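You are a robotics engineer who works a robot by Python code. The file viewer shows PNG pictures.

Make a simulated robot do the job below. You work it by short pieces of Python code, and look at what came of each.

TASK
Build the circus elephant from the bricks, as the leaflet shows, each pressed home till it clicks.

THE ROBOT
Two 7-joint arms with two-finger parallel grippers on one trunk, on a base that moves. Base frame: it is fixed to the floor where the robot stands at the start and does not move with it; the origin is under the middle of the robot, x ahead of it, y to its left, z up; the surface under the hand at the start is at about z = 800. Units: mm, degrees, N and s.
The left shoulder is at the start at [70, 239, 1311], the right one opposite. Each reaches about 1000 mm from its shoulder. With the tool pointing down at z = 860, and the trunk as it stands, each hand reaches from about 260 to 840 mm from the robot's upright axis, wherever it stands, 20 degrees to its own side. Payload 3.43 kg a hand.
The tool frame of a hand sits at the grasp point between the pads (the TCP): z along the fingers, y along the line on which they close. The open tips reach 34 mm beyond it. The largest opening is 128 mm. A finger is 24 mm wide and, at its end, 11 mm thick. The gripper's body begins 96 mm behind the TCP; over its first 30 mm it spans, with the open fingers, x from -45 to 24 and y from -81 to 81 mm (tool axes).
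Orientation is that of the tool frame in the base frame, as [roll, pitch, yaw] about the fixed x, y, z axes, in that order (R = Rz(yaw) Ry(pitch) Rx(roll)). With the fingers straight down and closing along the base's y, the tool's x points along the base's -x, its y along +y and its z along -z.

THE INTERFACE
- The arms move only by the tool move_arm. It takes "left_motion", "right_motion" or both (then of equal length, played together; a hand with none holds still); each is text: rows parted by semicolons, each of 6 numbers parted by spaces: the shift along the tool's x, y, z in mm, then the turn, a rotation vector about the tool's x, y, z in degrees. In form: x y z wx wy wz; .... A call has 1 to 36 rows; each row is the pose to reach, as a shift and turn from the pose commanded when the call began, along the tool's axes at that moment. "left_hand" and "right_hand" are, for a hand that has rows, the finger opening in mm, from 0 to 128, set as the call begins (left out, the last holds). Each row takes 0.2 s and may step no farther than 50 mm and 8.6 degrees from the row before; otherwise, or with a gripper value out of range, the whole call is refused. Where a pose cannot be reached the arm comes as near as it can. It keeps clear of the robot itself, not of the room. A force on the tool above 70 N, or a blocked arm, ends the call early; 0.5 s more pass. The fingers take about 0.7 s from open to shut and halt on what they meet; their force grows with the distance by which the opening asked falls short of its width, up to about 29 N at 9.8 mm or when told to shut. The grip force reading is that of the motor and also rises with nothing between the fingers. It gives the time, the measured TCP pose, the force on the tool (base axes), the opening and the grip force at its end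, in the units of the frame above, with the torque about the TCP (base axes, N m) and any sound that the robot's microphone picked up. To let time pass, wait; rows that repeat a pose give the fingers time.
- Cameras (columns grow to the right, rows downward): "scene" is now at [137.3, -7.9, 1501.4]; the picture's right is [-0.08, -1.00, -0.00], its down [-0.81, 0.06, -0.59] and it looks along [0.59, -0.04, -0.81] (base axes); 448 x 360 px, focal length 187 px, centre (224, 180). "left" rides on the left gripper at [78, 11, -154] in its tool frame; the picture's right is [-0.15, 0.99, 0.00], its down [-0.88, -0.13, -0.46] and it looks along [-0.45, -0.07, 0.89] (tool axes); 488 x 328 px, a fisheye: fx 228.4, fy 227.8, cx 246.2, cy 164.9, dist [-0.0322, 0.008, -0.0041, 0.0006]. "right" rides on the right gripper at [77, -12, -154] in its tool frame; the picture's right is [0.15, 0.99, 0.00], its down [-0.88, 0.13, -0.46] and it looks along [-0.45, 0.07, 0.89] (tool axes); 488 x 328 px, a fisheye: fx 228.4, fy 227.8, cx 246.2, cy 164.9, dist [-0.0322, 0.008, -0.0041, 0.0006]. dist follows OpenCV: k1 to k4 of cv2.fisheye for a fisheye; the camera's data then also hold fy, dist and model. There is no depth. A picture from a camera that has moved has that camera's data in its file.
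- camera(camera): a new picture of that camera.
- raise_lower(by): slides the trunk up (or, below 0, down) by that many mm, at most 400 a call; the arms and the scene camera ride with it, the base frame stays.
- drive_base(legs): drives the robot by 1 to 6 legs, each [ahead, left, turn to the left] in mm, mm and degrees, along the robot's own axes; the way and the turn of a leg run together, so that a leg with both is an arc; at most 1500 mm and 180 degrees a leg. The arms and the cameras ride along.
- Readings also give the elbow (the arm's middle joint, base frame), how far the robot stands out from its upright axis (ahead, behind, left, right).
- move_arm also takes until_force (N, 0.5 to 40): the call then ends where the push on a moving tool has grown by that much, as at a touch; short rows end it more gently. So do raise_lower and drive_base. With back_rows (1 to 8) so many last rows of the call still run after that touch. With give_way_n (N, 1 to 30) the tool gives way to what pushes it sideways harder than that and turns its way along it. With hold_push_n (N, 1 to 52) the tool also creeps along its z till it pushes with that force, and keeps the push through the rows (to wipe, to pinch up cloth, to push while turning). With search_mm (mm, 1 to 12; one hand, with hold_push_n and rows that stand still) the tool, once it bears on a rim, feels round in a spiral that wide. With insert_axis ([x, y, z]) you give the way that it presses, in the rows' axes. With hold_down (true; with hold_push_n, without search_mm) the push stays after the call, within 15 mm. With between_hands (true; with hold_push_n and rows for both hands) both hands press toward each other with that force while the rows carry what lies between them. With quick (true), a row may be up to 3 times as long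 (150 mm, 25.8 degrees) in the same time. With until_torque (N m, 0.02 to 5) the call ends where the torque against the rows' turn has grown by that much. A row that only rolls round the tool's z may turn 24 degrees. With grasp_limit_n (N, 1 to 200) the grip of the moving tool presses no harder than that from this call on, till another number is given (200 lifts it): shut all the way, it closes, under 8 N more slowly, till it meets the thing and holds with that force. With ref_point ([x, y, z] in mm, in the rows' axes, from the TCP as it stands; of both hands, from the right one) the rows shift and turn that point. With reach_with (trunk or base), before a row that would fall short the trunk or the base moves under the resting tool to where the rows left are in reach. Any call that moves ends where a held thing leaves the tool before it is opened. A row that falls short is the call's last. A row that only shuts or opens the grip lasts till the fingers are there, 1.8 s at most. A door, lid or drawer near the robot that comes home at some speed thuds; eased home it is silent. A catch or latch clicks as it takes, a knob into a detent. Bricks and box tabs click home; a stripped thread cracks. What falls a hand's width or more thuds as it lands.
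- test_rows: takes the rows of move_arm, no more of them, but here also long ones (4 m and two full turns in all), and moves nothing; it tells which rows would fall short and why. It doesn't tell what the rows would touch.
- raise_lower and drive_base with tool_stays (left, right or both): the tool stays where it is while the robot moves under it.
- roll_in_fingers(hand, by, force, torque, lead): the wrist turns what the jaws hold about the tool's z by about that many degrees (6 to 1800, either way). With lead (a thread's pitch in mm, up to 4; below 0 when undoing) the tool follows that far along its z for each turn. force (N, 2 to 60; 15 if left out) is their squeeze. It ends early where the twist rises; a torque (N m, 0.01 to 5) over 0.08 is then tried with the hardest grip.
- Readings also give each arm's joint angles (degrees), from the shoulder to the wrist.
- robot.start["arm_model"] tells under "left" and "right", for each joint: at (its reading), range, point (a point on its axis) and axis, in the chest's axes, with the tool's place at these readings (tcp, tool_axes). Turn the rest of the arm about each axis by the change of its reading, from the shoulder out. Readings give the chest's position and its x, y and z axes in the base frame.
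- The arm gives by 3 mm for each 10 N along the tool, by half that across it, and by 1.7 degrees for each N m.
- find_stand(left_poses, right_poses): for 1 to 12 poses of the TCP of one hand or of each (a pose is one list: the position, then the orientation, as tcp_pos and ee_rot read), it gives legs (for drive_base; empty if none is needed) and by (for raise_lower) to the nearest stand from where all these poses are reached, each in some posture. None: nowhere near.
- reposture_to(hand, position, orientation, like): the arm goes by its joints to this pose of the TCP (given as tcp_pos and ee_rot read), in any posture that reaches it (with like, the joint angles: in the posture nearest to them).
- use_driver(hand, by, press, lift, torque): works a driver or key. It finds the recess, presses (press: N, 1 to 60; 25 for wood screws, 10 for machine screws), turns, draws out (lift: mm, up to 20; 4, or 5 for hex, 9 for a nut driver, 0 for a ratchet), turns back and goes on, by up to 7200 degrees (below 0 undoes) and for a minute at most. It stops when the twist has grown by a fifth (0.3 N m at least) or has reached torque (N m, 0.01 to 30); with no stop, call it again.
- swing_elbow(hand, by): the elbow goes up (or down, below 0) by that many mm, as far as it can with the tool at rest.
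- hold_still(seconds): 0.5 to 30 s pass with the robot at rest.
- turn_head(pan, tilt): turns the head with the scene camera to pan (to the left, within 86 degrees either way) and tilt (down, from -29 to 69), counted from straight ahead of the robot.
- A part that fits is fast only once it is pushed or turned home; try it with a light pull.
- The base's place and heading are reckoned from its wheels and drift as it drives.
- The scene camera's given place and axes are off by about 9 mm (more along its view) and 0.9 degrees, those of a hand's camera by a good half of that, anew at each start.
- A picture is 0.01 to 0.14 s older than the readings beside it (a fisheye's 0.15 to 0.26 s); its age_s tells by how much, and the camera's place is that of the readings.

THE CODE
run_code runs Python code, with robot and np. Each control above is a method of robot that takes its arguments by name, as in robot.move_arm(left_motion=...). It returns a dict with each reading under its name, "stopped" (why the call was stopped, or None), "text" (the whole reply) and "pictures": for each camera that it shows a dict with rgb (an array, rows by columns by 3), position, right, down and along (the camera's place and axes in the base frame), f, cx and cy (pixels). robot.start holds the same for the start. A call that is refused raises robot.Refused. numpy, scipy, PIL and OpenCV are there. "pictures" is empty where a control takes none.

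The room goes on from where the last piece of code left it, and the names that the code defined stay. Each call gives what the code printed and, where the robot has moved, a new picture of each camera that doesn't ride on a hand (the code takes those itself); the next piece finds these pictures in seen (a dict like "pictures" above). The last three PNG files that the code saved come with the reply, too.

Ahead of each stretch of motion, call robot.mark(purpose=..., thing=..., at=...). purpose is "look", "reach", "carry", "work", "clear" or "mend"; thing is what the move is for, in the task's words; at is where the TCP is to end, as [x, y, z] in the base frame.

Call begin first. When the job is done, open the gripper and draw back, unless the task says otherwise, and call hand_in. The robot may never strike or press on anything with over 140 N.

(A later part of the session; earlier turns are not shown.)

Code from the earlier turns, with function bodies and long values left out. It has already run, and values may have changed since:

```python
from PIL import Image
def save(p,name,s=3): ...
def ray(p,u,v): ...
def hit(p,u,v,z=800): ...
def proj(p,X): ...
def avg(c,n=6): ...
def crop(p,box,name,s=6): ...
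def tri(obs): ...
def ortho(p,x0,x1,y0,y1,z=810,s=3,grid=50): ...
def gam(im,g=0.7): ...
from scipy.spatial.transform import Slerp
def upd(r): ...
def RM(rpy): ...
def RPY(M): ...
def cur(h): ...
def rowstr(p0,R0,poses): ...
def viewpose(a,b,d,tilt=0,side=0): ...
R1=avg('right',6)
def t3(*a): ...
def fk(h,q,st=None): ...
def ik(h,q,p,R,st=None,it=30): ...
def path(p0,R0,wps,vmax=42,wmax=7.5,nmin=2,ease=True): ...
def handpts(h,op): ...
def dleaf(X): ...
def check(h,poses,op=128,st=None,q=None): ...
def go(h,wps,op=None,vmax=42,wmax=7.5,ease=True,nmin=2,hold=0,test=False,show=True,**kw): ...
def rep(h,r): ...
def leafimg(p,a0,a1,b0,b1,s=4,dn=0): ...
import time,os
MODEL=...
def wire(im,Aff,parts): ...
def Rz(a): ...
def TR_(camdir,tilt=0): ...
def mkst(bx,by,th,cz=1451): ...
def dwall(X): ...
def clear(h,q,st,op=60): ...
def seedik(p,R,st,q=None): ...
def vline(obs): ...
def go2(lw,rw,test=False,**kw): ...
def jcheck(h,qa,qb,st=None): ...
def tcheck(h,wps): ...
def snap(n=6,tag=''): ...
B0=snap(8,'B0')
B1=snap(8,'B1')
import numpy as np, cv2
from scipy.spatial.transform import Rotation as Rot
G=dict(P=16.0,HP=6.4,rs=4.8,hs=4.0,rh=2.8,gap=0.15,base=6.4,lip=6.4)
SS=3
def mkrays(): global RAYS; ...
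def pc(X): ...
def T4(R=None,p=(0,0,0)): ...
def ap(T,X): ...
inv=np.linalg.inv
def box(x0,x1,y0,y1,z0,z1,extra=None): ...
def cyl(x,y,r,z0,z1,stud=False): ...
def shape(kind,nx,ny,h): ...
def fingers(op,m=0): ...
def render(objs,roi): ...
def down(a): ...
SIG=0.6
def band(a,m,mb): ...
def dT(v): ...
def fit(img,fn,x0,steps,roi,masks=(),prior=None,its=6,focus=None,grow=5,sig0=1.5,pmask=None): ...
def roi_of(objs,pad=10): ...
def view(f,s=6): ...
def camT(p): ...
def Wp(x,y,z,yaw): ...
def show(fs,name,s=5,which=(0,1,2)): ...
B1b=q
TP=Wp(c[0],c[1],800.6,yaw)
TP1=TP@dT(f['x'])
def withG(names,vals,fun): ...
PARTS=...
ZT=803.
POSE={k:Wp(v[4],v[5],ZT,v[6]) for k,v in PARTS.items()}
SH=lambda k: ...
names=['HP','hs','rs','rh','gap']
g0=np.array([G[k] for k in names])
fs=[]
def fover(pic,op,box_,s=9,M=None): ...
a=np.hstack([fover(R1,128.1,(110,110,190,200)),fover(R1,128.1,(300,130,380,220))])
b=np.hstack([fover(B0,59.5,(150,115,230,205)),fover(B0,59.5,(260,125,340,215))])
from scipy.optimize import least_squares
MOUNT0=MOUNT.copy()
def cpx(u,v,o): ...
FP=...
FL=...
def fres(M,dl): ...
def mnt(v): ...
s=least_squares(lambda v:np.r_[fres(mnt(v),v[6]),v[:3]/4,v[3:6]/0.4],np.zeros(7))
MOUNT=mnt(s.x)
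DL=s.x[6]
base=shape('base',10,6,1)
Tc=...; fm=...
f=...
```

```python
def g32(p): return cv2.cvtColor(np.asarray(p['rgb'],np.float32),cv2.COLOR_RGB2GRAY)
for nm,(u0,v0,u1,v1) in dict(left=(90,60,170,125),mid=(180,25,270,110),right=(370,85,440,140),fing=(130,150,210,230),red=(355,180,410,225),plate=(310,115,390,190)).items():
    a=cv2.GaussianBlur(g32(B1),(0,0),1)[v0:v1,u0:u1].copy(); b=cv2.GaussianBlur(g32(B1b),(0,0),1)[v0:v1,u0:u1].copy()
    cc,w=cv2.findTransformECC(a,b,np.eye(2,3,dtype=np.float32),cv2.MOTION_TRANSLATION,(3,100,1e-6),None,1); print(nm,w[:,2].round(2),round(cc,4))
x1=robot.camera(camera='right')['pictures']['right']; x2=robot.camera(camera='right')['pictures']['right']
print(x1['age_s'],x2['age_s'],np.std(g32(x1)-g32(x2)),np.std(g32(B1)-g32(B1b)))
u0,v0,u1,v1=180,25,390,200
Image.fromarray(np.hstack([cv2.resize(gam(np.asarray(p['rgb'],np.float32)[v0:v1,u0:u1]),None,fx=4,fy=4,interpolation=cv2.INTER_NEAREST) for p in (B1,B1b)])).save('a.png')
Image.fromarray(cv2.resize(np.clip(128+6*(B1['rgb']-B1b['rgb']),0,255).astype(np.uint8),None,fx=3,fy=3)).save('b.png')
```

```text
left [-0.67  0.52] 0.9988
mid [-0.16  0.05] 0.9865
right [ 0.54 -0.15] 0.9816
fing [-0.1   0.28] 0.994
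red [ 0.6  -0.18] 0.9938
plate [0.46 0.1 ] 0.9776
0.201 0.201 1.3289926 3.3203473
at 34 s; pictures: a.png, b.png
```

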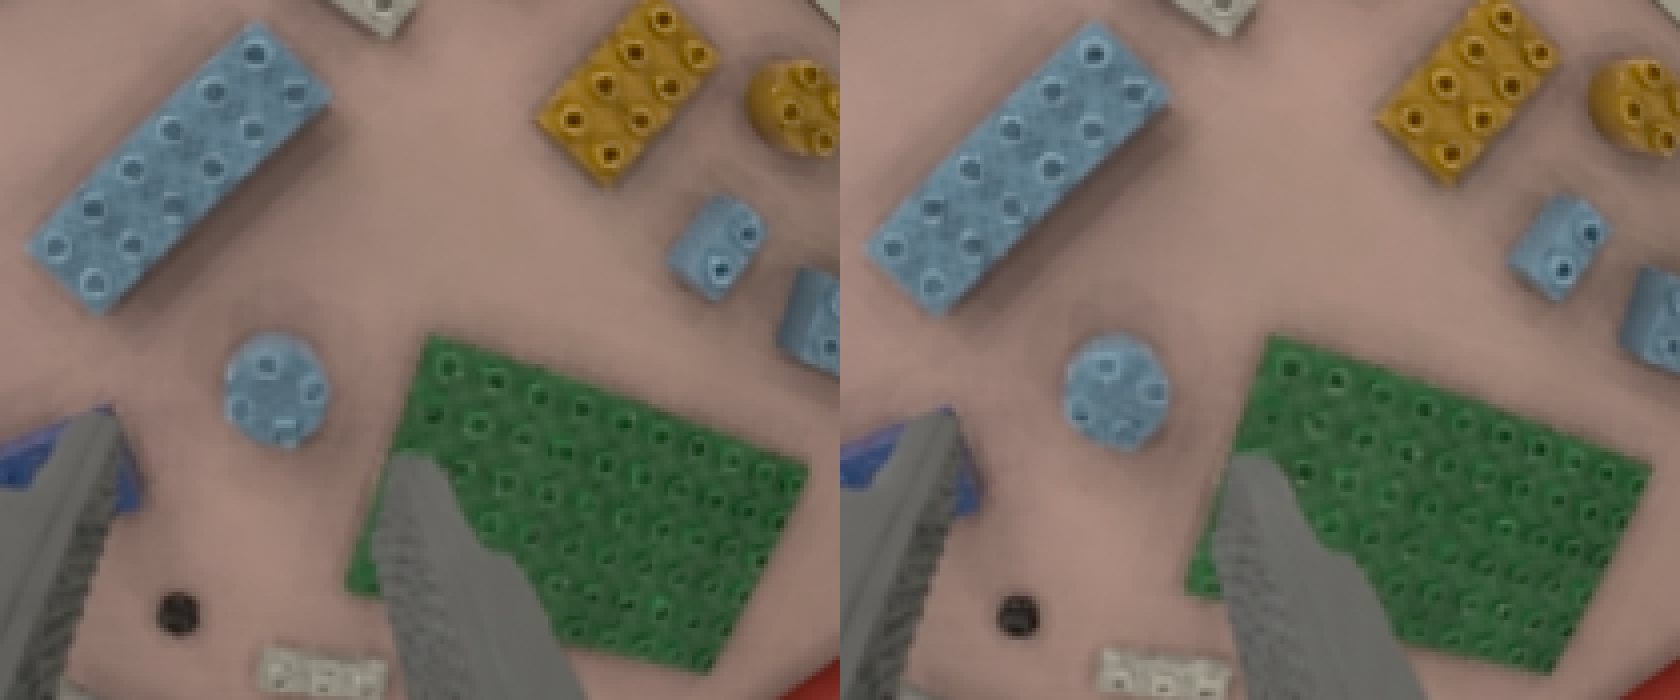

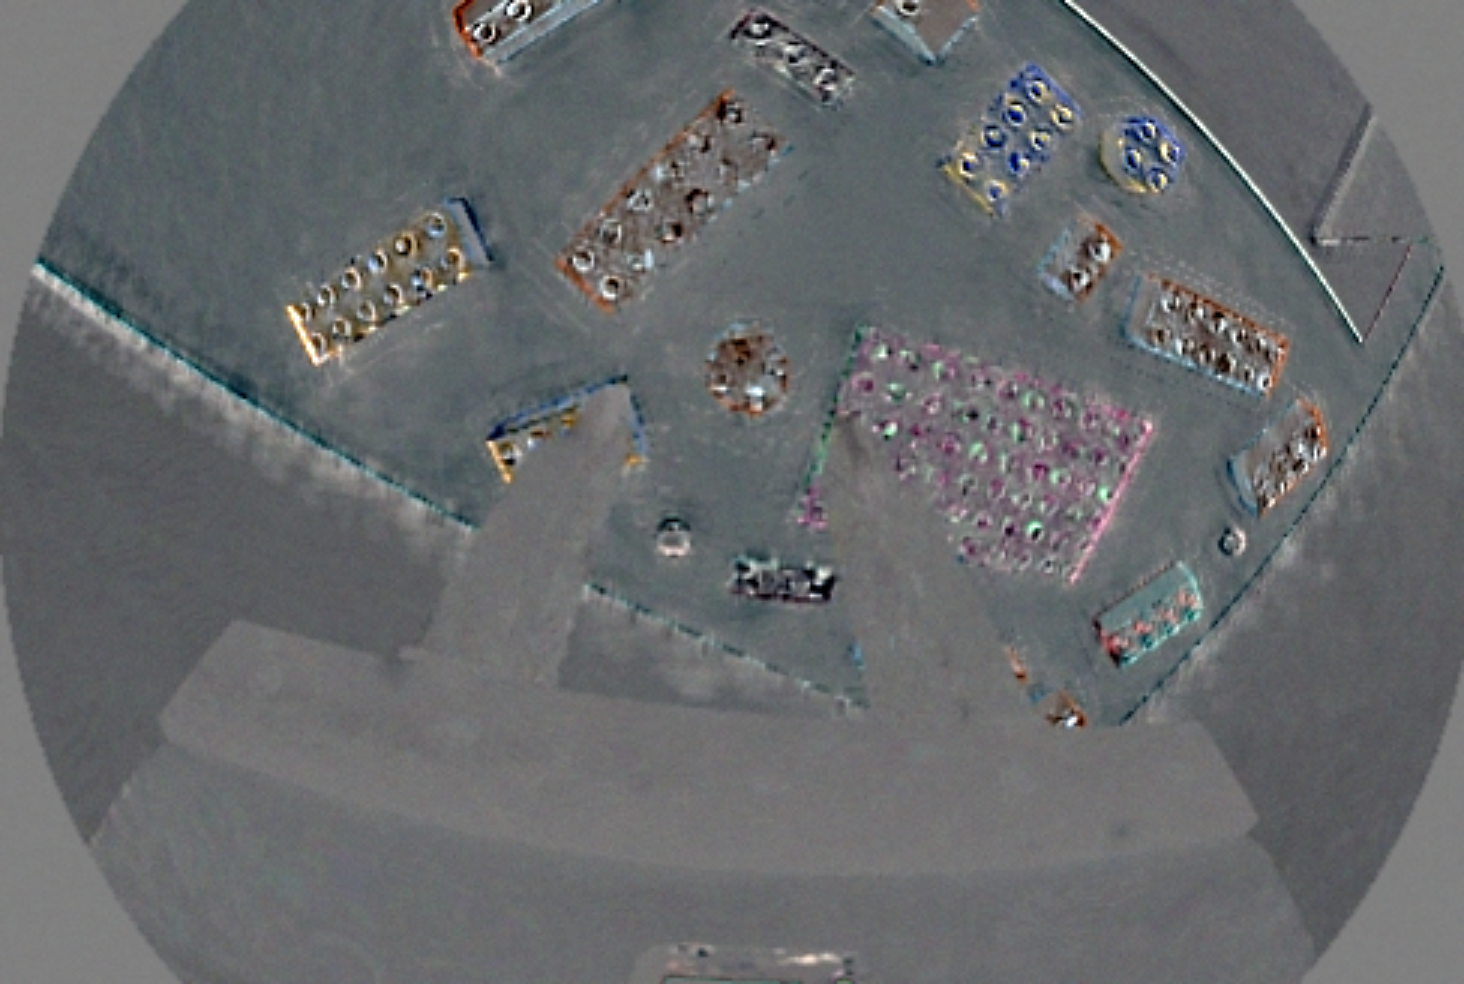

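```python
def toolT(p): return T4(p['R'],p['tcp'])
def camW(p): return toolT(p)@MOUNT
def curT(): p,R=cur('right'); return T4(R,p)
def fmask(pic,m=2.0): return [(fingers(pic['op']+DL,m),inv(MOUNT))]
def look(tag,n=4):
    upd(robot.hold_still(seconds=0.5)); return snap(n,tag)
def yawof(T): return np.degrees(np.arctan2(T[1,0],T[0,0]))
def level(T): return Wp(*T[:3,3],yawof(T))
PLACED={}   # name -> pose in the plate frame
def model_objs(T): return [(base,T)]+[(SH(k),T@M) for k,M in PLACED.items()]
def fit_loose(pic,k,zsd=0.8,sig0=2,its=10,yaws=(0,)):
    Tc=inv(camW(pic)); best=None
    oth=[(SH(o),Tc@POSE[o]) for o in POSE if o!=k and np.linalg.norm(POSE[o][:3,3]-POSE[k][:3,3])<90]
    if np.linalg.norm(TP[:3,3]-POSE[k][:3,3])<150: oth+=model_objs(Tc@TP)
    for dy in yaws:
        T0=POSE[k]@T4(Rz(dy)); T0[2,3]=ZT; sh=SH(k); rnd=PARTS[k][0]=='round'
        f=fit(pic['rgb'],lambda x:[(sh,Tc@T0@dT(np.r_[x[:3],0,0,x[3]]))]+oth,np.zeros(4),[.5,.5,.8,3 if rnd else 1],roi_of([(sh,Tc@T0)],14),masks=fmask(pic),its=its,sig0=sig0,prior=[20,20,zsd,30],focus=[0],grow=4)
        f['T']=T0@dT(np.r_[f['x'][:3],0,0,f['x'][3]])
        if best is None or f['res']<best['res']: best=f
    f=best; print(k,f['T'][:3,3].round(1),'yaw',yawof(f['T']).round(1),'moved',(f['T'][:3,3]-POSE[k][:3,3]).round(1),'sd',f['sd'].round(2),'res',round(f['res'],2)); return f
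TP=camW(B1b)@B1b['plate']; print(TP[:3,3],RPY(TP[:3,:3])); TP=level(TP)
Tfix=camW(B1b)@inv(camT(B1b))
for k in POSE: POSE[k]=level(Tfix@POSE[k])
ZT=802.0; TP[2,3]=ZT
fs=[]
for k in ['legA','bodyR','bodyL','ears','ypl','hat','b12','w2','w1','e1','e2','head','red4']:
    f=fit_loose(B1b,k,zsd=3 if k.startswith(('body','ears','ypl')) else 0.5,sig0=3); POSE[k]=f['T']; fs.append(f)
def tiles(fs,name,s=5,W=1600):
    ims=[view(f,s)[1] for f in fs]; rows=[[]]
    for im in ims:
        if sum(i.shape[1] for i in rows[-1])+im.shape[1]>W: rows.append([])
        rows[-1].append(im)
    out=[]
    for r in rows:
        h=max(i.shape[0] for i in r); a=np.hstack([np.pad(i,((0,h-i.shape[0]),(0,0),(0,0))) for i in r]); out.append(np.pad(a,((0,0),(0,max(0,W-a.shape[1])),(0,0)))[:,:W])
    Image.fromarray(np.vstack(out)).save(name)
tiles(fs,'a.png')
```

```text
[700.87456436 -10.11032099 804.42240352] [ -0.12527631  -0.69883418 -91.60444708]
legA [ 680.4 -130.3  801.8] yaw -15.3 moved [ 0.1 -0.1  0.1] sd [0.15 0.11 0.43 0.57] res 5.07
bodyR [ 619.1 -175.5  801.7] yaw -32.9 moved [-0.1 -0.1  0.3] sd [0.05 0.04 0.25 0.08] res 6.0
bodyL [601.   83.8 803. ] yaw -88.5 moved [-0.  -0.4  0.3] sd [0.31 0.07 0.36 0.15] res 5.68
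ears [ 673.  -295.8  802.1] yaw -55.0 moved [-0.  -0.1 -0.1] sd [0.2  0.06 0.34 0.11] res 6.53
ypl [553.5 -47.  802.1] yaw -24.5 moved [ 0.  -0.1  0.1] sd [0.16 0.14 0.47 0.17] res 6.58
hat [535.8  10.8 802.5] yaw -13.2 moved [-1.3  2.8 -4.7] sd [0.17 0.22 0.39 0.51] res 5.72
b12 [593.5  -3.8 802. ] yaw -21.5 moved [-0.3  3.9 -7.5] sd [0.13 0.22 0.41 0.54] res 5.26
w2 [ 549.1 -144.   801.7] yaw 68.5 moved [ 0.1 -0.1  0.5] sd [0.07 0.09 0.37 0.2 ] res 7.03
w1 [784.3 -87.3 802.1] yaw -85.6 moved [ 3.3  1.  -5.3] sd [0.17 0.3  0.42 0.55] res 6.4
e1 [ 771.8 -143.8  802. ] yaw -2.3 moved [0.6 0.1 2.3] sd [0.3  0.1  0.47 7.02] res 4.37
e2 [705.3 178.8 801.5] yaw 11.8 moved [-1.6  1.6  0.3] sd [0.16 0.38 0.35 8.24] res 3.66
head [643.8 174.  802.6] yaw -34.0 moved [ 0.6  4.1 -3.9] sd [0.21 0.32 0.31 0.48] res 5.11
red4 [761.5 135.6 801.3] yaw -39.2 moved [-1.1 -2.1  1.9] sd [0.1  0.28 0.24 0.23] res 3.64
at 34 s; pictures: a.png
```

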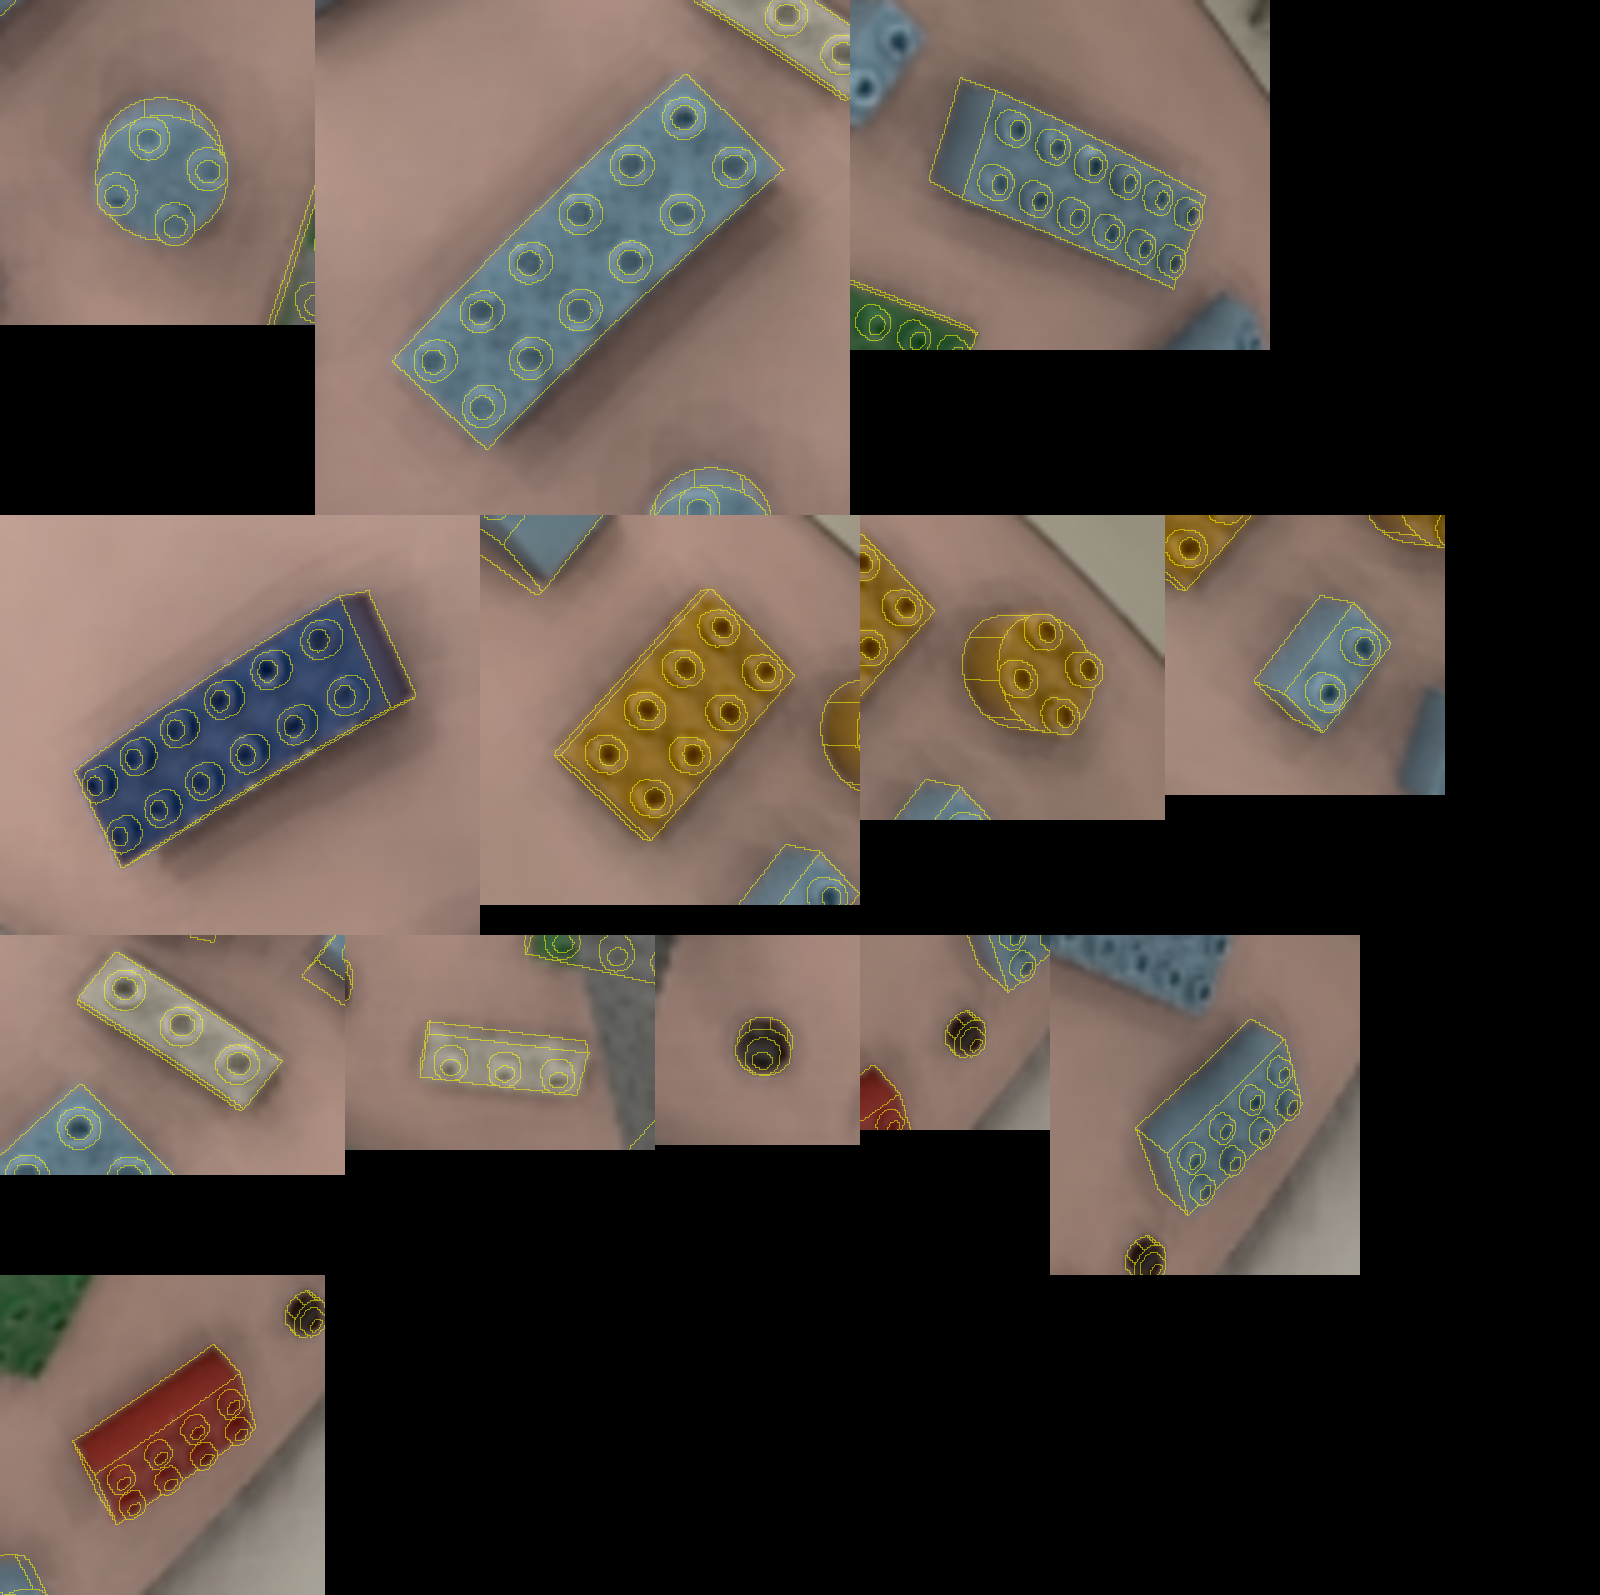

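```python
def graspT(Tp,camdir,tilt=0,tip=8,dx=0,dy=0,hc=None):
    R=TR_(camdir,tilt); c=Tp[:3,3]+Rz(camdir)@[dx,0,0]+R[:,1]*dy
    h=tip+12*abs(np.sin(np.radians(tilt))); hc=h+4 if hc is None else hc
    e=c+[0,0,hc]+R[:,2]*(hc-h)/np.cos(np.radians(tilt))
    return T4(R,e-34*R[:,2])
def W(T,dz=0): return (T[:3,3]+[0,0,dz],T[:3,:3])
def fpts(op):
    g=(op+DL)/2; P=[]
    for s in (-1,1):
        for z,t in ((34,11),(29,11.5),(24,12.5),(14,14),(4,15.5),(-8,24),(-30,27)):
            for x in np.linspace(-12,12,9):
                for y in np.linspace(0,t,4): P.append([x,s*(g+y),z])
    return np.array(P)
def sdist(P,prs):
    d=np.full(len(P),1e9)
    for typ,dat,bb in prs:
        if typ=='poly':
            e=P@dat[:,:3].T-dat[:,3]; dd=np.where(e.max(1)>0,np.linalg.norm(np.maximum(e,0),axis=1),e.max(1))
        else:
            x,y,r,z0,z1,_=dat; e=np.c_[np.hypot(P[:,0]-x,P[:,1]-y)-r,P[:,2]-z1,z0-P[:,2]]; dd=np.where(e.max(1)>0,np.linalg.norm(np.maximum(e,0),axis=1),e.max(1))
        d=np.minimum(d,dd)
    return d
def fclear(T,op,skip=()):
    P=ap(T,fpts(op)); out={}
    for k,Tk in POSE.items():
        if k not in skip: out[k]=sdist(ap(inv(Tk),P),SH(k)).min()
    out['plate']=sdist(ap(inv(TP),P),base).min()
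    for k,M in PLACED.items():
        if k not in skip: out['m_'+k]=sdist(ap(inv(TP@M),P),SH(k)).min()
    return {k:round(float(v),1) for k,v in sorted(out.items(),key=lambda a:a[1])[:4]}
def shut(op=0,**kw):
    r=upd(robot.move_arm(right_motion='0 0 0 0 0 0',right_hand=op,**kw)); rep('right',r); return r
Tg=graspT(POSE['legA'],180+yawof(POSE['legA'])); print(Tg[:3,3],fclear(Tg,44))
robot.mark(purpose='reach',thing='round leg brick 1',at=Tg[:3,3].round().tolist())
go('right',[W(Tg,30),W(Tg)],op=44,vmax=25,until_force=None) if False else go('right',[W(Tg,30),W(Tg)],op=44,vmax=25)
p1=look('legA_open'); f1=fit_loose(p1,'legA',zsd=3)
print('in tool',(inv(toolT(p1))@f1['T'])[:3,3].round(2),'wanted',(inv(Tg)@POSE['legA'])[:3,3].round(2))
show([f1],'a.png',6); save(p1,'b.png')
```

```text
[ 680.39646226 -130.263859    843.83322229] {'plate': 4.6, 'legA': 7.8, 'bodyR': 17.4, 'spare': 22.3}
t 35.9 right [679.8, -129.4, 845.4] [179.7, 0.0, 164.6] F [0.4, -0.3, -0.6] T [0.01, 0.03, -0.01] op 43.7 g 0.1 q [36.6, 50.5, -70.0, 92.0, 55.8, -68.6, 89.0] el [569.0, -419.0, 1222.1] stop None {"right joints allow a turn about the tool's z of": [160.0, -280.0], 'stops so far': 1}
legA [ 680.2 -128.4  800.4] yaw -16.0 moved [-0.2  1.9 -1.4] sd [0.19 0.06 0.41 0.29] res 5.51
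in tool [-0.32  0.63 44.81] wanted [ 0. -0. 42.]
at 36 s; pictures: scene, a.png, b.png
```

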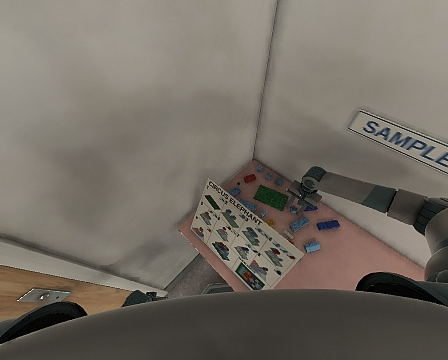

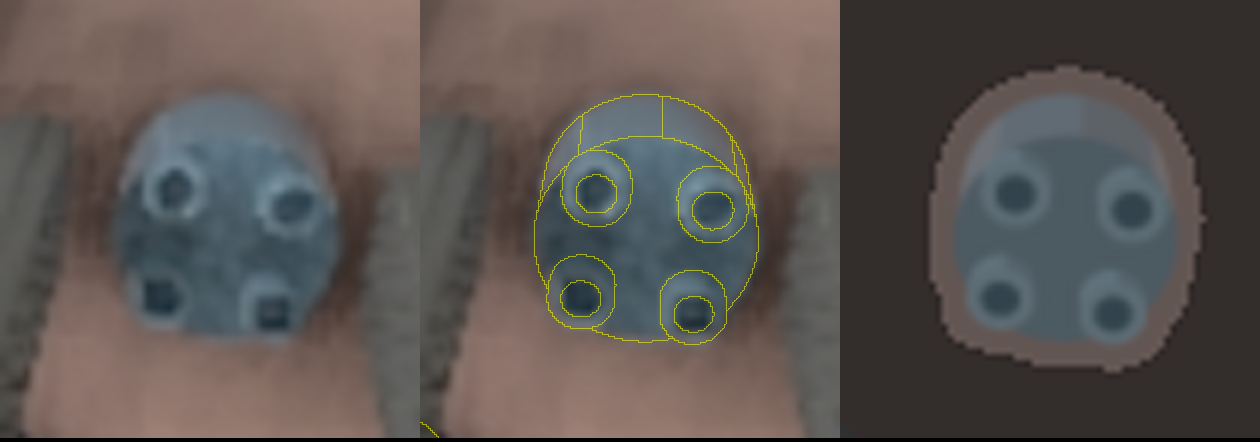

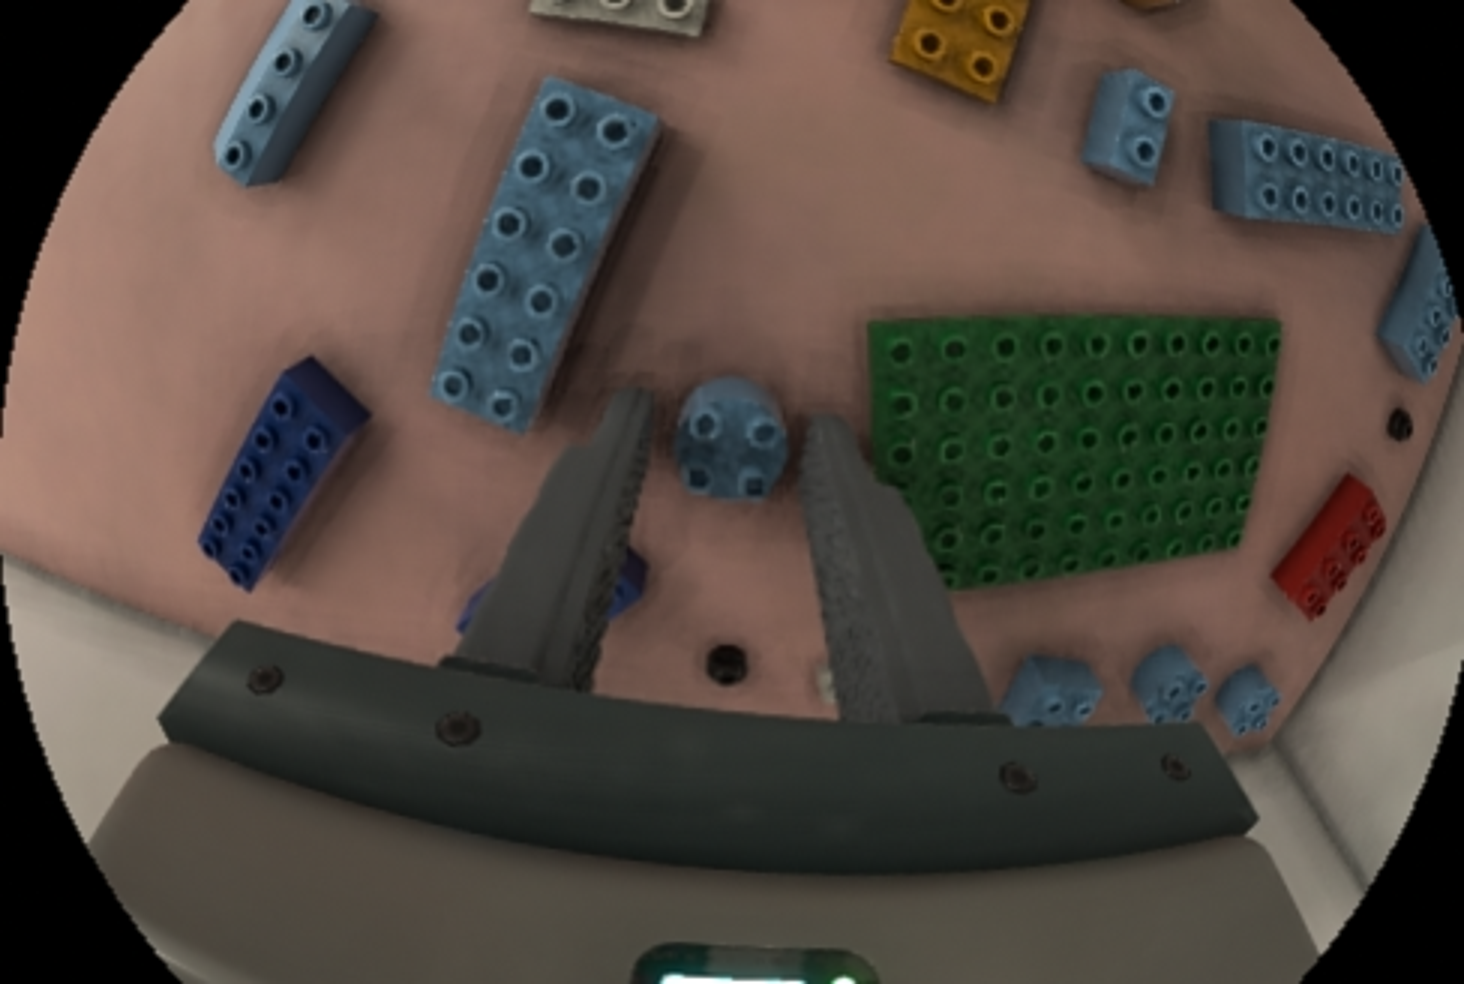

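```python
def fit_model(pic,held=None,dof6=True,its=8,sig0=1.5,pr=None,T0=None,near=None):
    Tc=inv(camW(pic)); T0=TP if T0 is None else T0; n=1+len(PLACED)
    ms=fmask(pic)
    if held is not None:
        k,Th=held; a,b,h=PARTS[k][1]*8+2,PARTS[k][2]*8+2,PARTS[k][3]*6.4+6.5
        ms=ms+[([box(-a,a,-b,b,-1.5,h)] if PARTS[k][0]!='round' else [cyl(0,0,a,-1.5,h)],inv(MOUNT)@Th)]
    oth=[(SH(o),Tc@POSE[o]) for o in POSE if np.linalg.norm(POSE[o][:3,3]-TP[:3,3])<150]
    ob=model_objs(np.eye(4))
    f=fit(pic['rgb'],lambda x:[(s_,Tc@T0@dT(x)@M) for s_,M in ob]+oth,np.zeros(6),[.35,.35,.6,.5,.35,.3],roi_of(model_objs(Tc@T0),10),masks=ms,its=its,sig0=sig0,prior=pr or [9,9,9,2,2,3],focus=list(range(n)),grow=4)
    T=T0@dT(f['x']); f['T']=T; pic['plate']=Tc@T; pic['platesd']=f['sd']
    print('model',T[:3,3].round(2),RPY(T[:3,:3]).round(2),'sd',f['sd'].round(2),'res',round(f['res'],2),'it',f['it']); return f
f=fit_model(p1)
for k in ['bodyR','ears','bodyL','b12','rump','legB','legC','b22']: 
    g=fit_loose(p1,k,zsd=3 if k in('bodyR','ears') else .5,sig0=2.5,yaws=(0,30,60) if k.startswith('leg') else (0,))
    if k in('rump','legB','legC','b22'): POSE[k]=g['T']; fs.append(g)
tiles([f]+fs[-4:],'a.png',6)
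r=upd(robot.move_arm(right_motion='0 0.4 2.5 0 0 0; 0 0.4 2.5 0 0 0',right_hand=0)); rep('right',r)
```

```text
model [699.43  -8.62 804.64] [ -0.38   0.62 -91.04] sd [0.08 0.07 0.13 0.08 0.07 0.04] res 6.41 it 7
bodyR [ 617.9 -173.5  802.2] yaw -32.9 moved [-1.2  2.   0.5] sd [0.02 0.02 0.08 0.03] res 5.73
ears [ 672.3 -295.4  800.6] yaw -55.0 moved [-0.7  0.4 -1.5] sd [0.13 0.05 0.14 0.07] res 5.04
bodyL [599.8  87.8 802.3] yaw -88.4 moved [-1.2  4.  -0.8] sd [0.14 0.04 0.14 0.08] res 5.96
b12 [592.3  -1.3 802.7] yaw -19.7 moved [-1.2  2.5  0.8] sd [0.1  0.17 0.29 0.25] res 5.86
rump [ 543.  -252.8  802.2] yaw -138.6 moved [-2.  -0.4  3.5] sd [0.22 0.16 0.3  0.2 ] res 12.8
legB [817.2  51.7 802. ] yaw 29.6 moved [1.6 6.7 1.2] sd [0.68 0.46 0.48 3.42] res 3.22
legC [845.2 114.4 802. ] yaw 34.3 moved [-0.6  6.4  0.8] sd [1.03 0.79 0.49 6.68] res 3.86
b22 [810.  -11.7 802. ] yaw -23.2 moved [0.5 7.3 1.6] sd [0.56 1.09 0.49 2.5 ] res 2.99
t 36.8 right [679.5, -129.3, 845.1] [179.6, 0.0, 164.6] F [0.9, -2.3, 4.5] T [0.04, -0.02, -0.03] op 30.2 g 29.3 q [36.5, 50.4, -70.0, 91.9, 55.7, -68.5, 89.0] el [567.9, -417.5, 1221.3] stop None {"right joints allow a turn about the tool's z of": [160.0, -280.0], 'stops so far': 1}
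at 37 s; pictures: scene, a.png
```

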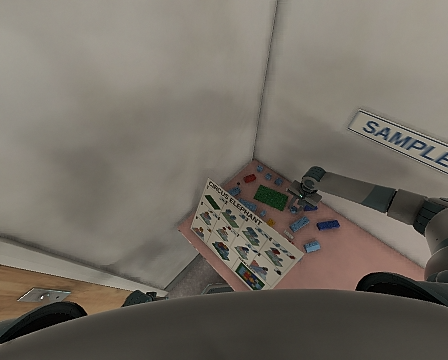

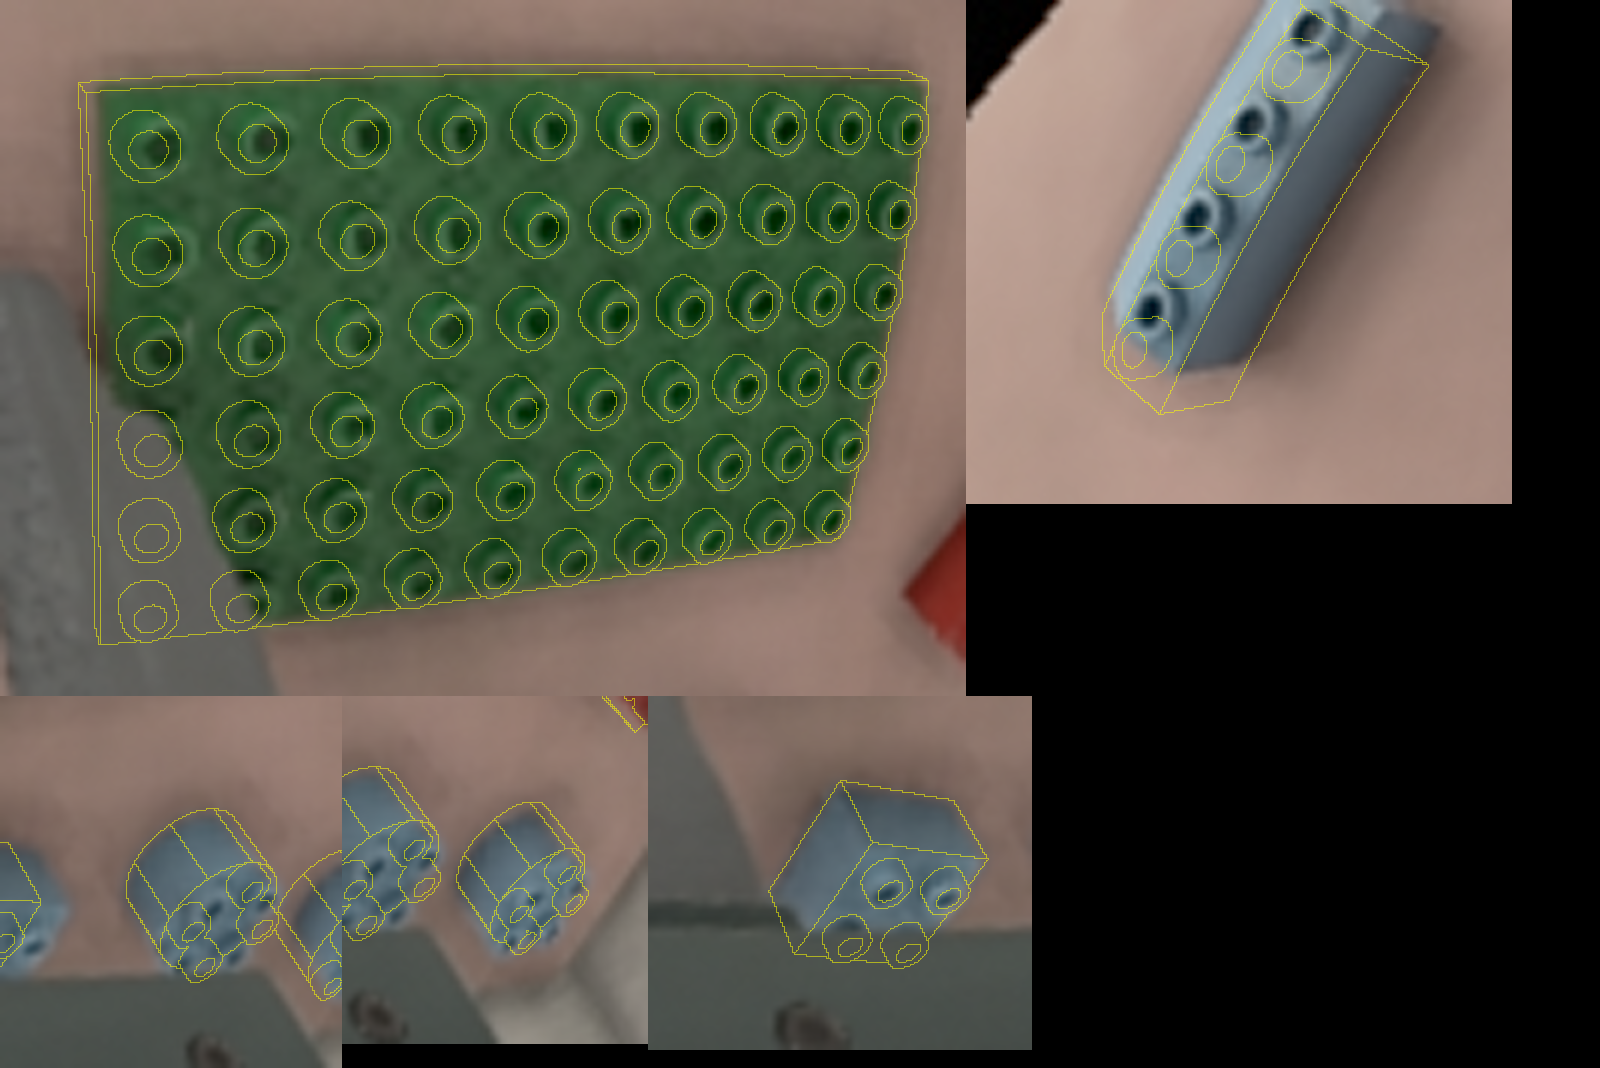

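```python
src2=r'''
def fit(img,fn,x0,steps,roi,masks=(),prior=None,its=6,focus=None,grow=5,sig0=1.5,pmask=None,lum=0.6):
    u0,v0,u1,v1=roi; I0=np.asarray(img[v0:v1,u0:u1],np.float32); x=np.array(x0,float); x00=x.copy()
    m0=(RAYS[v0*SS+1:v1*SS:SS,u0*SS+1:u1*SS:SS,2]>np.cos(np.radians(60.5)))
    if len(masks): m0&=down((render(masks,roi)>0).astype(np.float32))<0.01
    if pmask is not None: m0&=pmask[v0:v1,u0:u1]
    for it in range(its):
        ex=sig0*max(0,1-it/3.0); sg=np.hypot(SIG,ex); I=cv2.GaussianBlur(I0,(0,0),ex) if ex>0.1 else I0
        hp=2.5+2*ex
        Lb=render(fn(x),roi); ob=Lb//16-1
        fo=np.isin(ob,focus) if focus is not None else ob>=0
        g=grow+int(2*ex); m=(cv2.dilate((down(fo.astype(np.float32))>0).astype(np.uint8),cv2.getStructuringElement(2,(2*g+1,2*g+1)))>0)&m0
        mf=m.astype(np.float32); mb=np.maximum(cv2.GaussianBlur(mf,(0,0),hp),1e-3)
        bd=lambda a: (a-cv2.GaussianBlur(a*(mf if a.ndim==2 else mf[...,None]),(0,0),hp)/(mb if a.ndim==2 else mb[...,None]))[m]
        W=[]; keep=[]
        for l in np.unique(Lb):
            w=cv2.GaussianBlur(down((Lb==l).astype(np.float32)),(0,0),sg)
            if w[m].sum()>0.3: W.append(w); keep.append(l)
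        keep=np.array(keep); n=len(keep); Wr=np.stack([w[m] for w in W],1); Wb=np.stack([bd(w) for w in W],1); Ib=bd(I); Ir=I[m]; C0=np.zeros((n,3))
        for k in np.unique(keep//16):
            w=Wr[:,keep//16==k].sum(1); sel=w>=min(0.9,w.max()*0.9); C0[keep//16==k]=np.median(Ir[sel],0)
        A1=Wb.T@Wb+0.03*Wr.T@Wr; A=np.kron(A1,np.eye(3)); b=(Wb.T@Ib+0.03*Wr.T@Ir).ravel()
        for i in range(n):
            c=C0[i]/np.linalg.norm(C0[i]); Pn=(np.eye(3)-np.outer(c,c))*(1.5*A1[i,i]+0.2); q=0.05+0.03*A1[i,i]
            A[3*i:3*i+3,3*i:3*i+3]+=Pn+q*np.eye(3); b[3*i:3*i+3]+=q*C0[i]
        C=np.linalg.solve(A,b).reshape(n,3)
        tab=np.zeros((1280,3),np.float32); tab[:]=Ir.mean(0)
        for k in np.unique(keep//16): tab[k*16:k*16+16]=C0[keep//16==k][0]
        tab[keep]=C
        syn=lambda L: cv2.GaussianBlur(down(tab[L]),(0,0),sg)
        S=syn(Lb)
        # shading and shadows change a colour along itself: trust that direction less
        ch=S[m]/np.maximum(np.linalg.norm(S[m],axis=1,keepdims=True),1); dw=(1-lum*np.where(Wr[:,keep==0].sum(1)>0.15,0.5,1))[:,None]
        Q=lambda r: r-dw*ch*(r*ch).sum(1,keepdims=True)
        res=Q(Ib-bd(S)); rn=np.linalg.norm(res,axis=1); s=max(np.median(rn),1.0); wt=1/(1+(rn/(4*s))**2)
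        J=[]
        for i,h in enumerate(steps):
            e=np.zeros(len(x)); e[i]=h*(1+ex/2)
            J.append((Q(bd(syn(render(fn(x+e),roi))-syn(render(fn(x-e),roi))))/(2*e[i])).ravel())
        J=np.array(J).T; w3=np.repeat(wt,3)/(s*s*6)
        Hh=J.T@(J*w3[:,None]); b=J.T@(res.ravel()*w3)
        if prior is not None: Pm=np.diag(1/np.array(prior,float)**2); Hh=Hh+Pm; b=b-Pm@(x-x00)
        dx=np.linalg.solve(Hh+1e-6*np.eye(len(x)),b); lim=np.abs(dx/np.array(steps)).max()
        dx*=min(1.3,6/max(lim,1e-9)); x+=dx
        if ex==0 and lim<0.1: break
    Cv=inv(Hh+1e-6*np.eye(len(x)))
    return dict(x=x,sd=np.sqrt(np.diag(Cv)),H=Hh,res=float(np.sqrt((res**2).mean())),S=S,I=I0,m=m,Lb=render(fn(x),roi),it=it,last=lim,roi=roi)
'''
open('vis2.py','w').write(src2); exec(src2)
t0=time.time(); f=fit_model(p1,its=14,sig0=2.5); print(time.time()-t0); f2=fit_model(B1b,its=14,sig0=2.5)
def fit_thick(pic,T0):
    Tc=inv(camW(pic)); names=['base','hs','gap']
    f=fit(pic['rgb'],lambda x:[(withG(names,x[6:],lambda:shape('base',10,6,1)),Tc@T0@dT(x)@T4(None,[0,0,6.4-x[6]]))],np.r_[np.zeros(6),[G[k] for k in names]],[.4,.4,.8,.6,.4,.3,.8,.7,.3],roi_of([(base,Tc@T0)]),masks=fmask(pic),its=12,sig0=0,grow=4)
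    T=T0@dT(f['x']); print(T[:3,3].round(2),RPY(T[:3,:3]).round(2),f['x'][6:].round(2),f['sd'][6:].round(2),f['res'])
fit_thick(p1,f['T']); fit_thick(B1b,f2['T'])
show([f],'a.png',5,(1,2))
```

```text
model [700.94  -5.77 802.  ] [  0.28   0.24 -91.47] sd [0.04 0.03 0.07 0.04 0.04 0.02] res 2.59 it 6
4.831706285476685
model [702.26  -7.93 800.57] [ 4.500e-01  1.000e-02 -9.155e+01] sd [0.08 0.05 0.16 0.12 0.08 0.04] res 2.41 it 6
[700.8   -5.94 802.21] [  0.29   0.17 -91.49] [6.2  4.67 0.47] [0.32 0.08 0.06] 2.5677632817785456
[701.72  -8.8  801.45] [  0.38  -0.2  -91.58] [4.87 5.47 0.44] [0.61 0.18 0.1 ] 2.373888899934742
at 37 s; pictures: a.png
```

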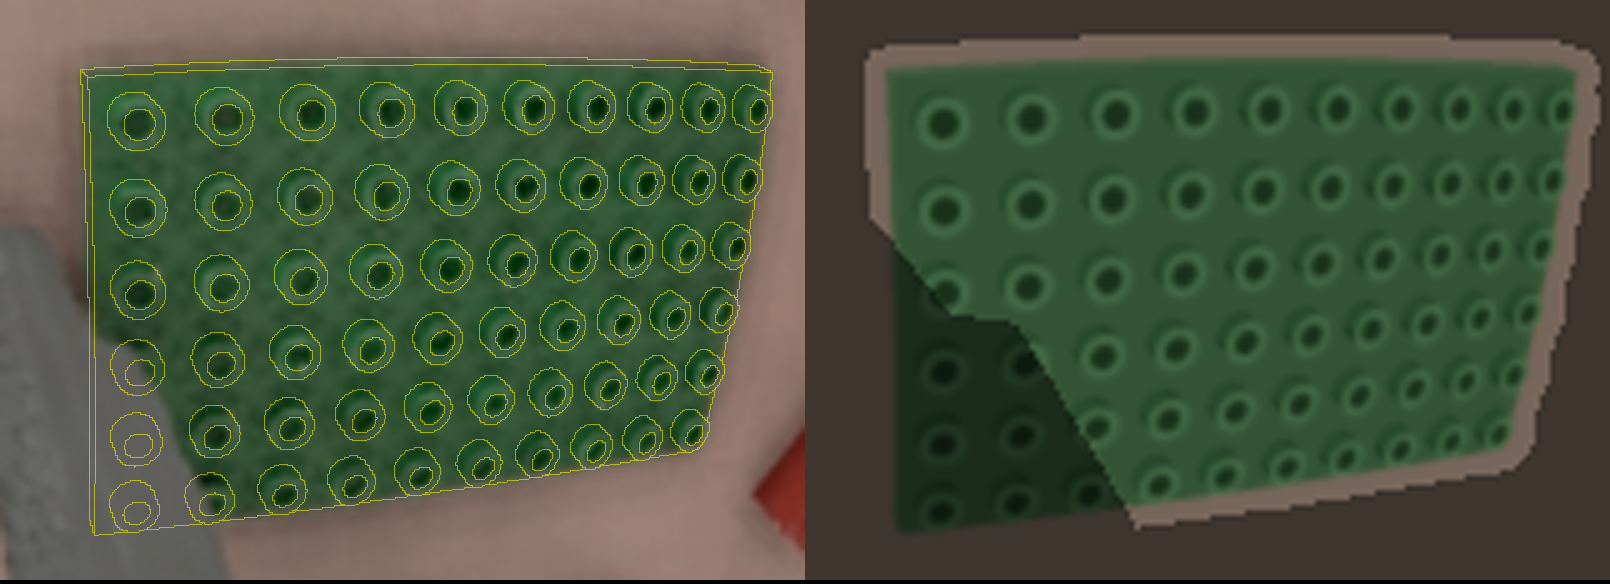

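```python
G.update(gap=0.35); base=shape('base',10,6,1); TP=level(f['T'])
MD={m[0]:m for m in MODEL}
def slot(name):
    n,k,i0,i1,j0,j1,z0,h=MD[name]; return np.array([((i0+i1)/2-5)*16,((j0+j1)/2-3)*16,6.4+z0*6.4])
def target(name,yaw): return T4(Rz(yaw),slot(name))
def fit_held(pic,k,Th,Tm=None,its=10,sig0=1.5,pr=None):
    Tc=inv(camW(pic)); Tm=TP if Tm is None else Tm; sh=SH(k); C=inv(MOUNT); rnd=PARTS[k][0]=='round'
    oth=model_objs(Tc@Tm)+[(SH(o),Tc@POSE[o]) for o in POSE if np.linalg.norm(POSE[o][:2,3]-pic['tcp'][:2])<130]
    f=fit(pic['rgb'],lambda x:[(sh,C@Th@dT(x))]+oth,np.zeros(6),[.35,.35,.6,1.2,1.2,2 if rnd else .6],roi_of([(sh,C@Th)],12),masks=fmask(pic,0.8),its=its,sig0=sig0,prior=pr or [3,3,1.0,.5,.5,5],focus=[0],grow=3)
    f['T']=Th@dT(f['x']); print('held',k,f['T'][:3,3].round(2),'change',f['x'].round(2),'sd',f['sd'].round(2),'res',round(f['res'],2)); return f
def took(k,Tw):
    global HELD
    Th=inv(curT())@Tw; Th[1,3]=0; POSE.pop(k); HELD=[k,Th]; return Th
g=fit_loose(p1,'legA',zsd=0.5); Th=took('legA',g['T']); print(Th[:3,3])
def carry(name,yaw,up=10,lift=30,via=(),test=False,over=14):
    Tt=TP@target(name,yaw)@inv(HELD[1]); T0=curT(); zt=max(T0[2,3]+lift,Tt[2,3]+up+over); d=Tt[:3,3]-T0[:3,3]; d[2]=0; L=np.linalg.norm(d)
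    sl=Slerp([0,1],Rot.from_matrix([T0[:3,:3],Tt[:3,:3]])); e=min(0.2,18/L)
    wps=[(T0[:3,3]+[0,0,(zt-T0[2,3])*0.7],T0[:3,:3]),(np.r_[(T0[:3,3]+d*e)[:2],zt],sl(e).as_matrix())]+list(via)+[(np.r_[(T0[:3,3]+d*(1-e))[:2],zt],sl(1-e/2).as_matrix()),W(Tt,up)]
    if not test: robot.mark(purpose='carry',thing=THING,at=Tt[:3,3].round().tolist())
    return go('right',wps,vmax=35,test=test)
def measure(name,yaw,tag=None,hp=None):
    global TP,LAST
    pic=look(tag or name); fm_=fit_model(pic,held=HELD,its=12,sig0=2); fh=fit_held(pic,*HELD,Tm=fm_['T'],pr=hp); HELD[1]=fh['T']
    E=inv(fm_['T']@target(name,yaw))@toolT(pic)@fh['T']; print('part in its slot frame',E[:3,3].round(2),RPY(E[:3,:3]).round(2))
    TP=level(fm_['T']); LAST=(pic,fm_,fh,E); show([fm_],'a.png',6,(0,1)); show([fh],'b.png',7); return E
THING='round leg brick 1'
carry('leg4',90)
E=measure('leg4',90)
```

```text
legA [ 679.2 -128.3  802. ] yaw -15.9 moved [-1.2  2.   0.2] sd [0.13 0.04 0.28 0.25] res 3.06
[ 0.53123134  0.         43.07983287]
t 39.1 right [718.7, -22.1, 857.1] [180.0, -0.1, 178.9] F [-0.1, 0.5, 0.6] T [0.0, 0.02, 0.01] op 30.2 g 28.7 q [45.8, 38.1, -72.6, 79.7, 58.1, -72.9, 73.6] el [594.9, -320.2, 1211.9] stop None {"right joints allow a turn about the tool's z of": [160.0, -250.0], 'stops so far': 1}
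model [703.08  -6.71 802.84] [  0.34   0.21 -91.51] sd [0.02 0.02 0.05 0.07 0.04 0.02] res 2.32 it 5
held legA [ 0.55 -0.46 42.59] change [-0.01 -0.47  0.48 -0.08 -0.57  0.18] sd [0.14 0.1  0.35 0.29 0.29 0.33] res 3.5
part in its slot frame [0.09 0.32 6.63] [-0.69 -0.13  0.07]
at 40 s; pictures: scene, b.png
```

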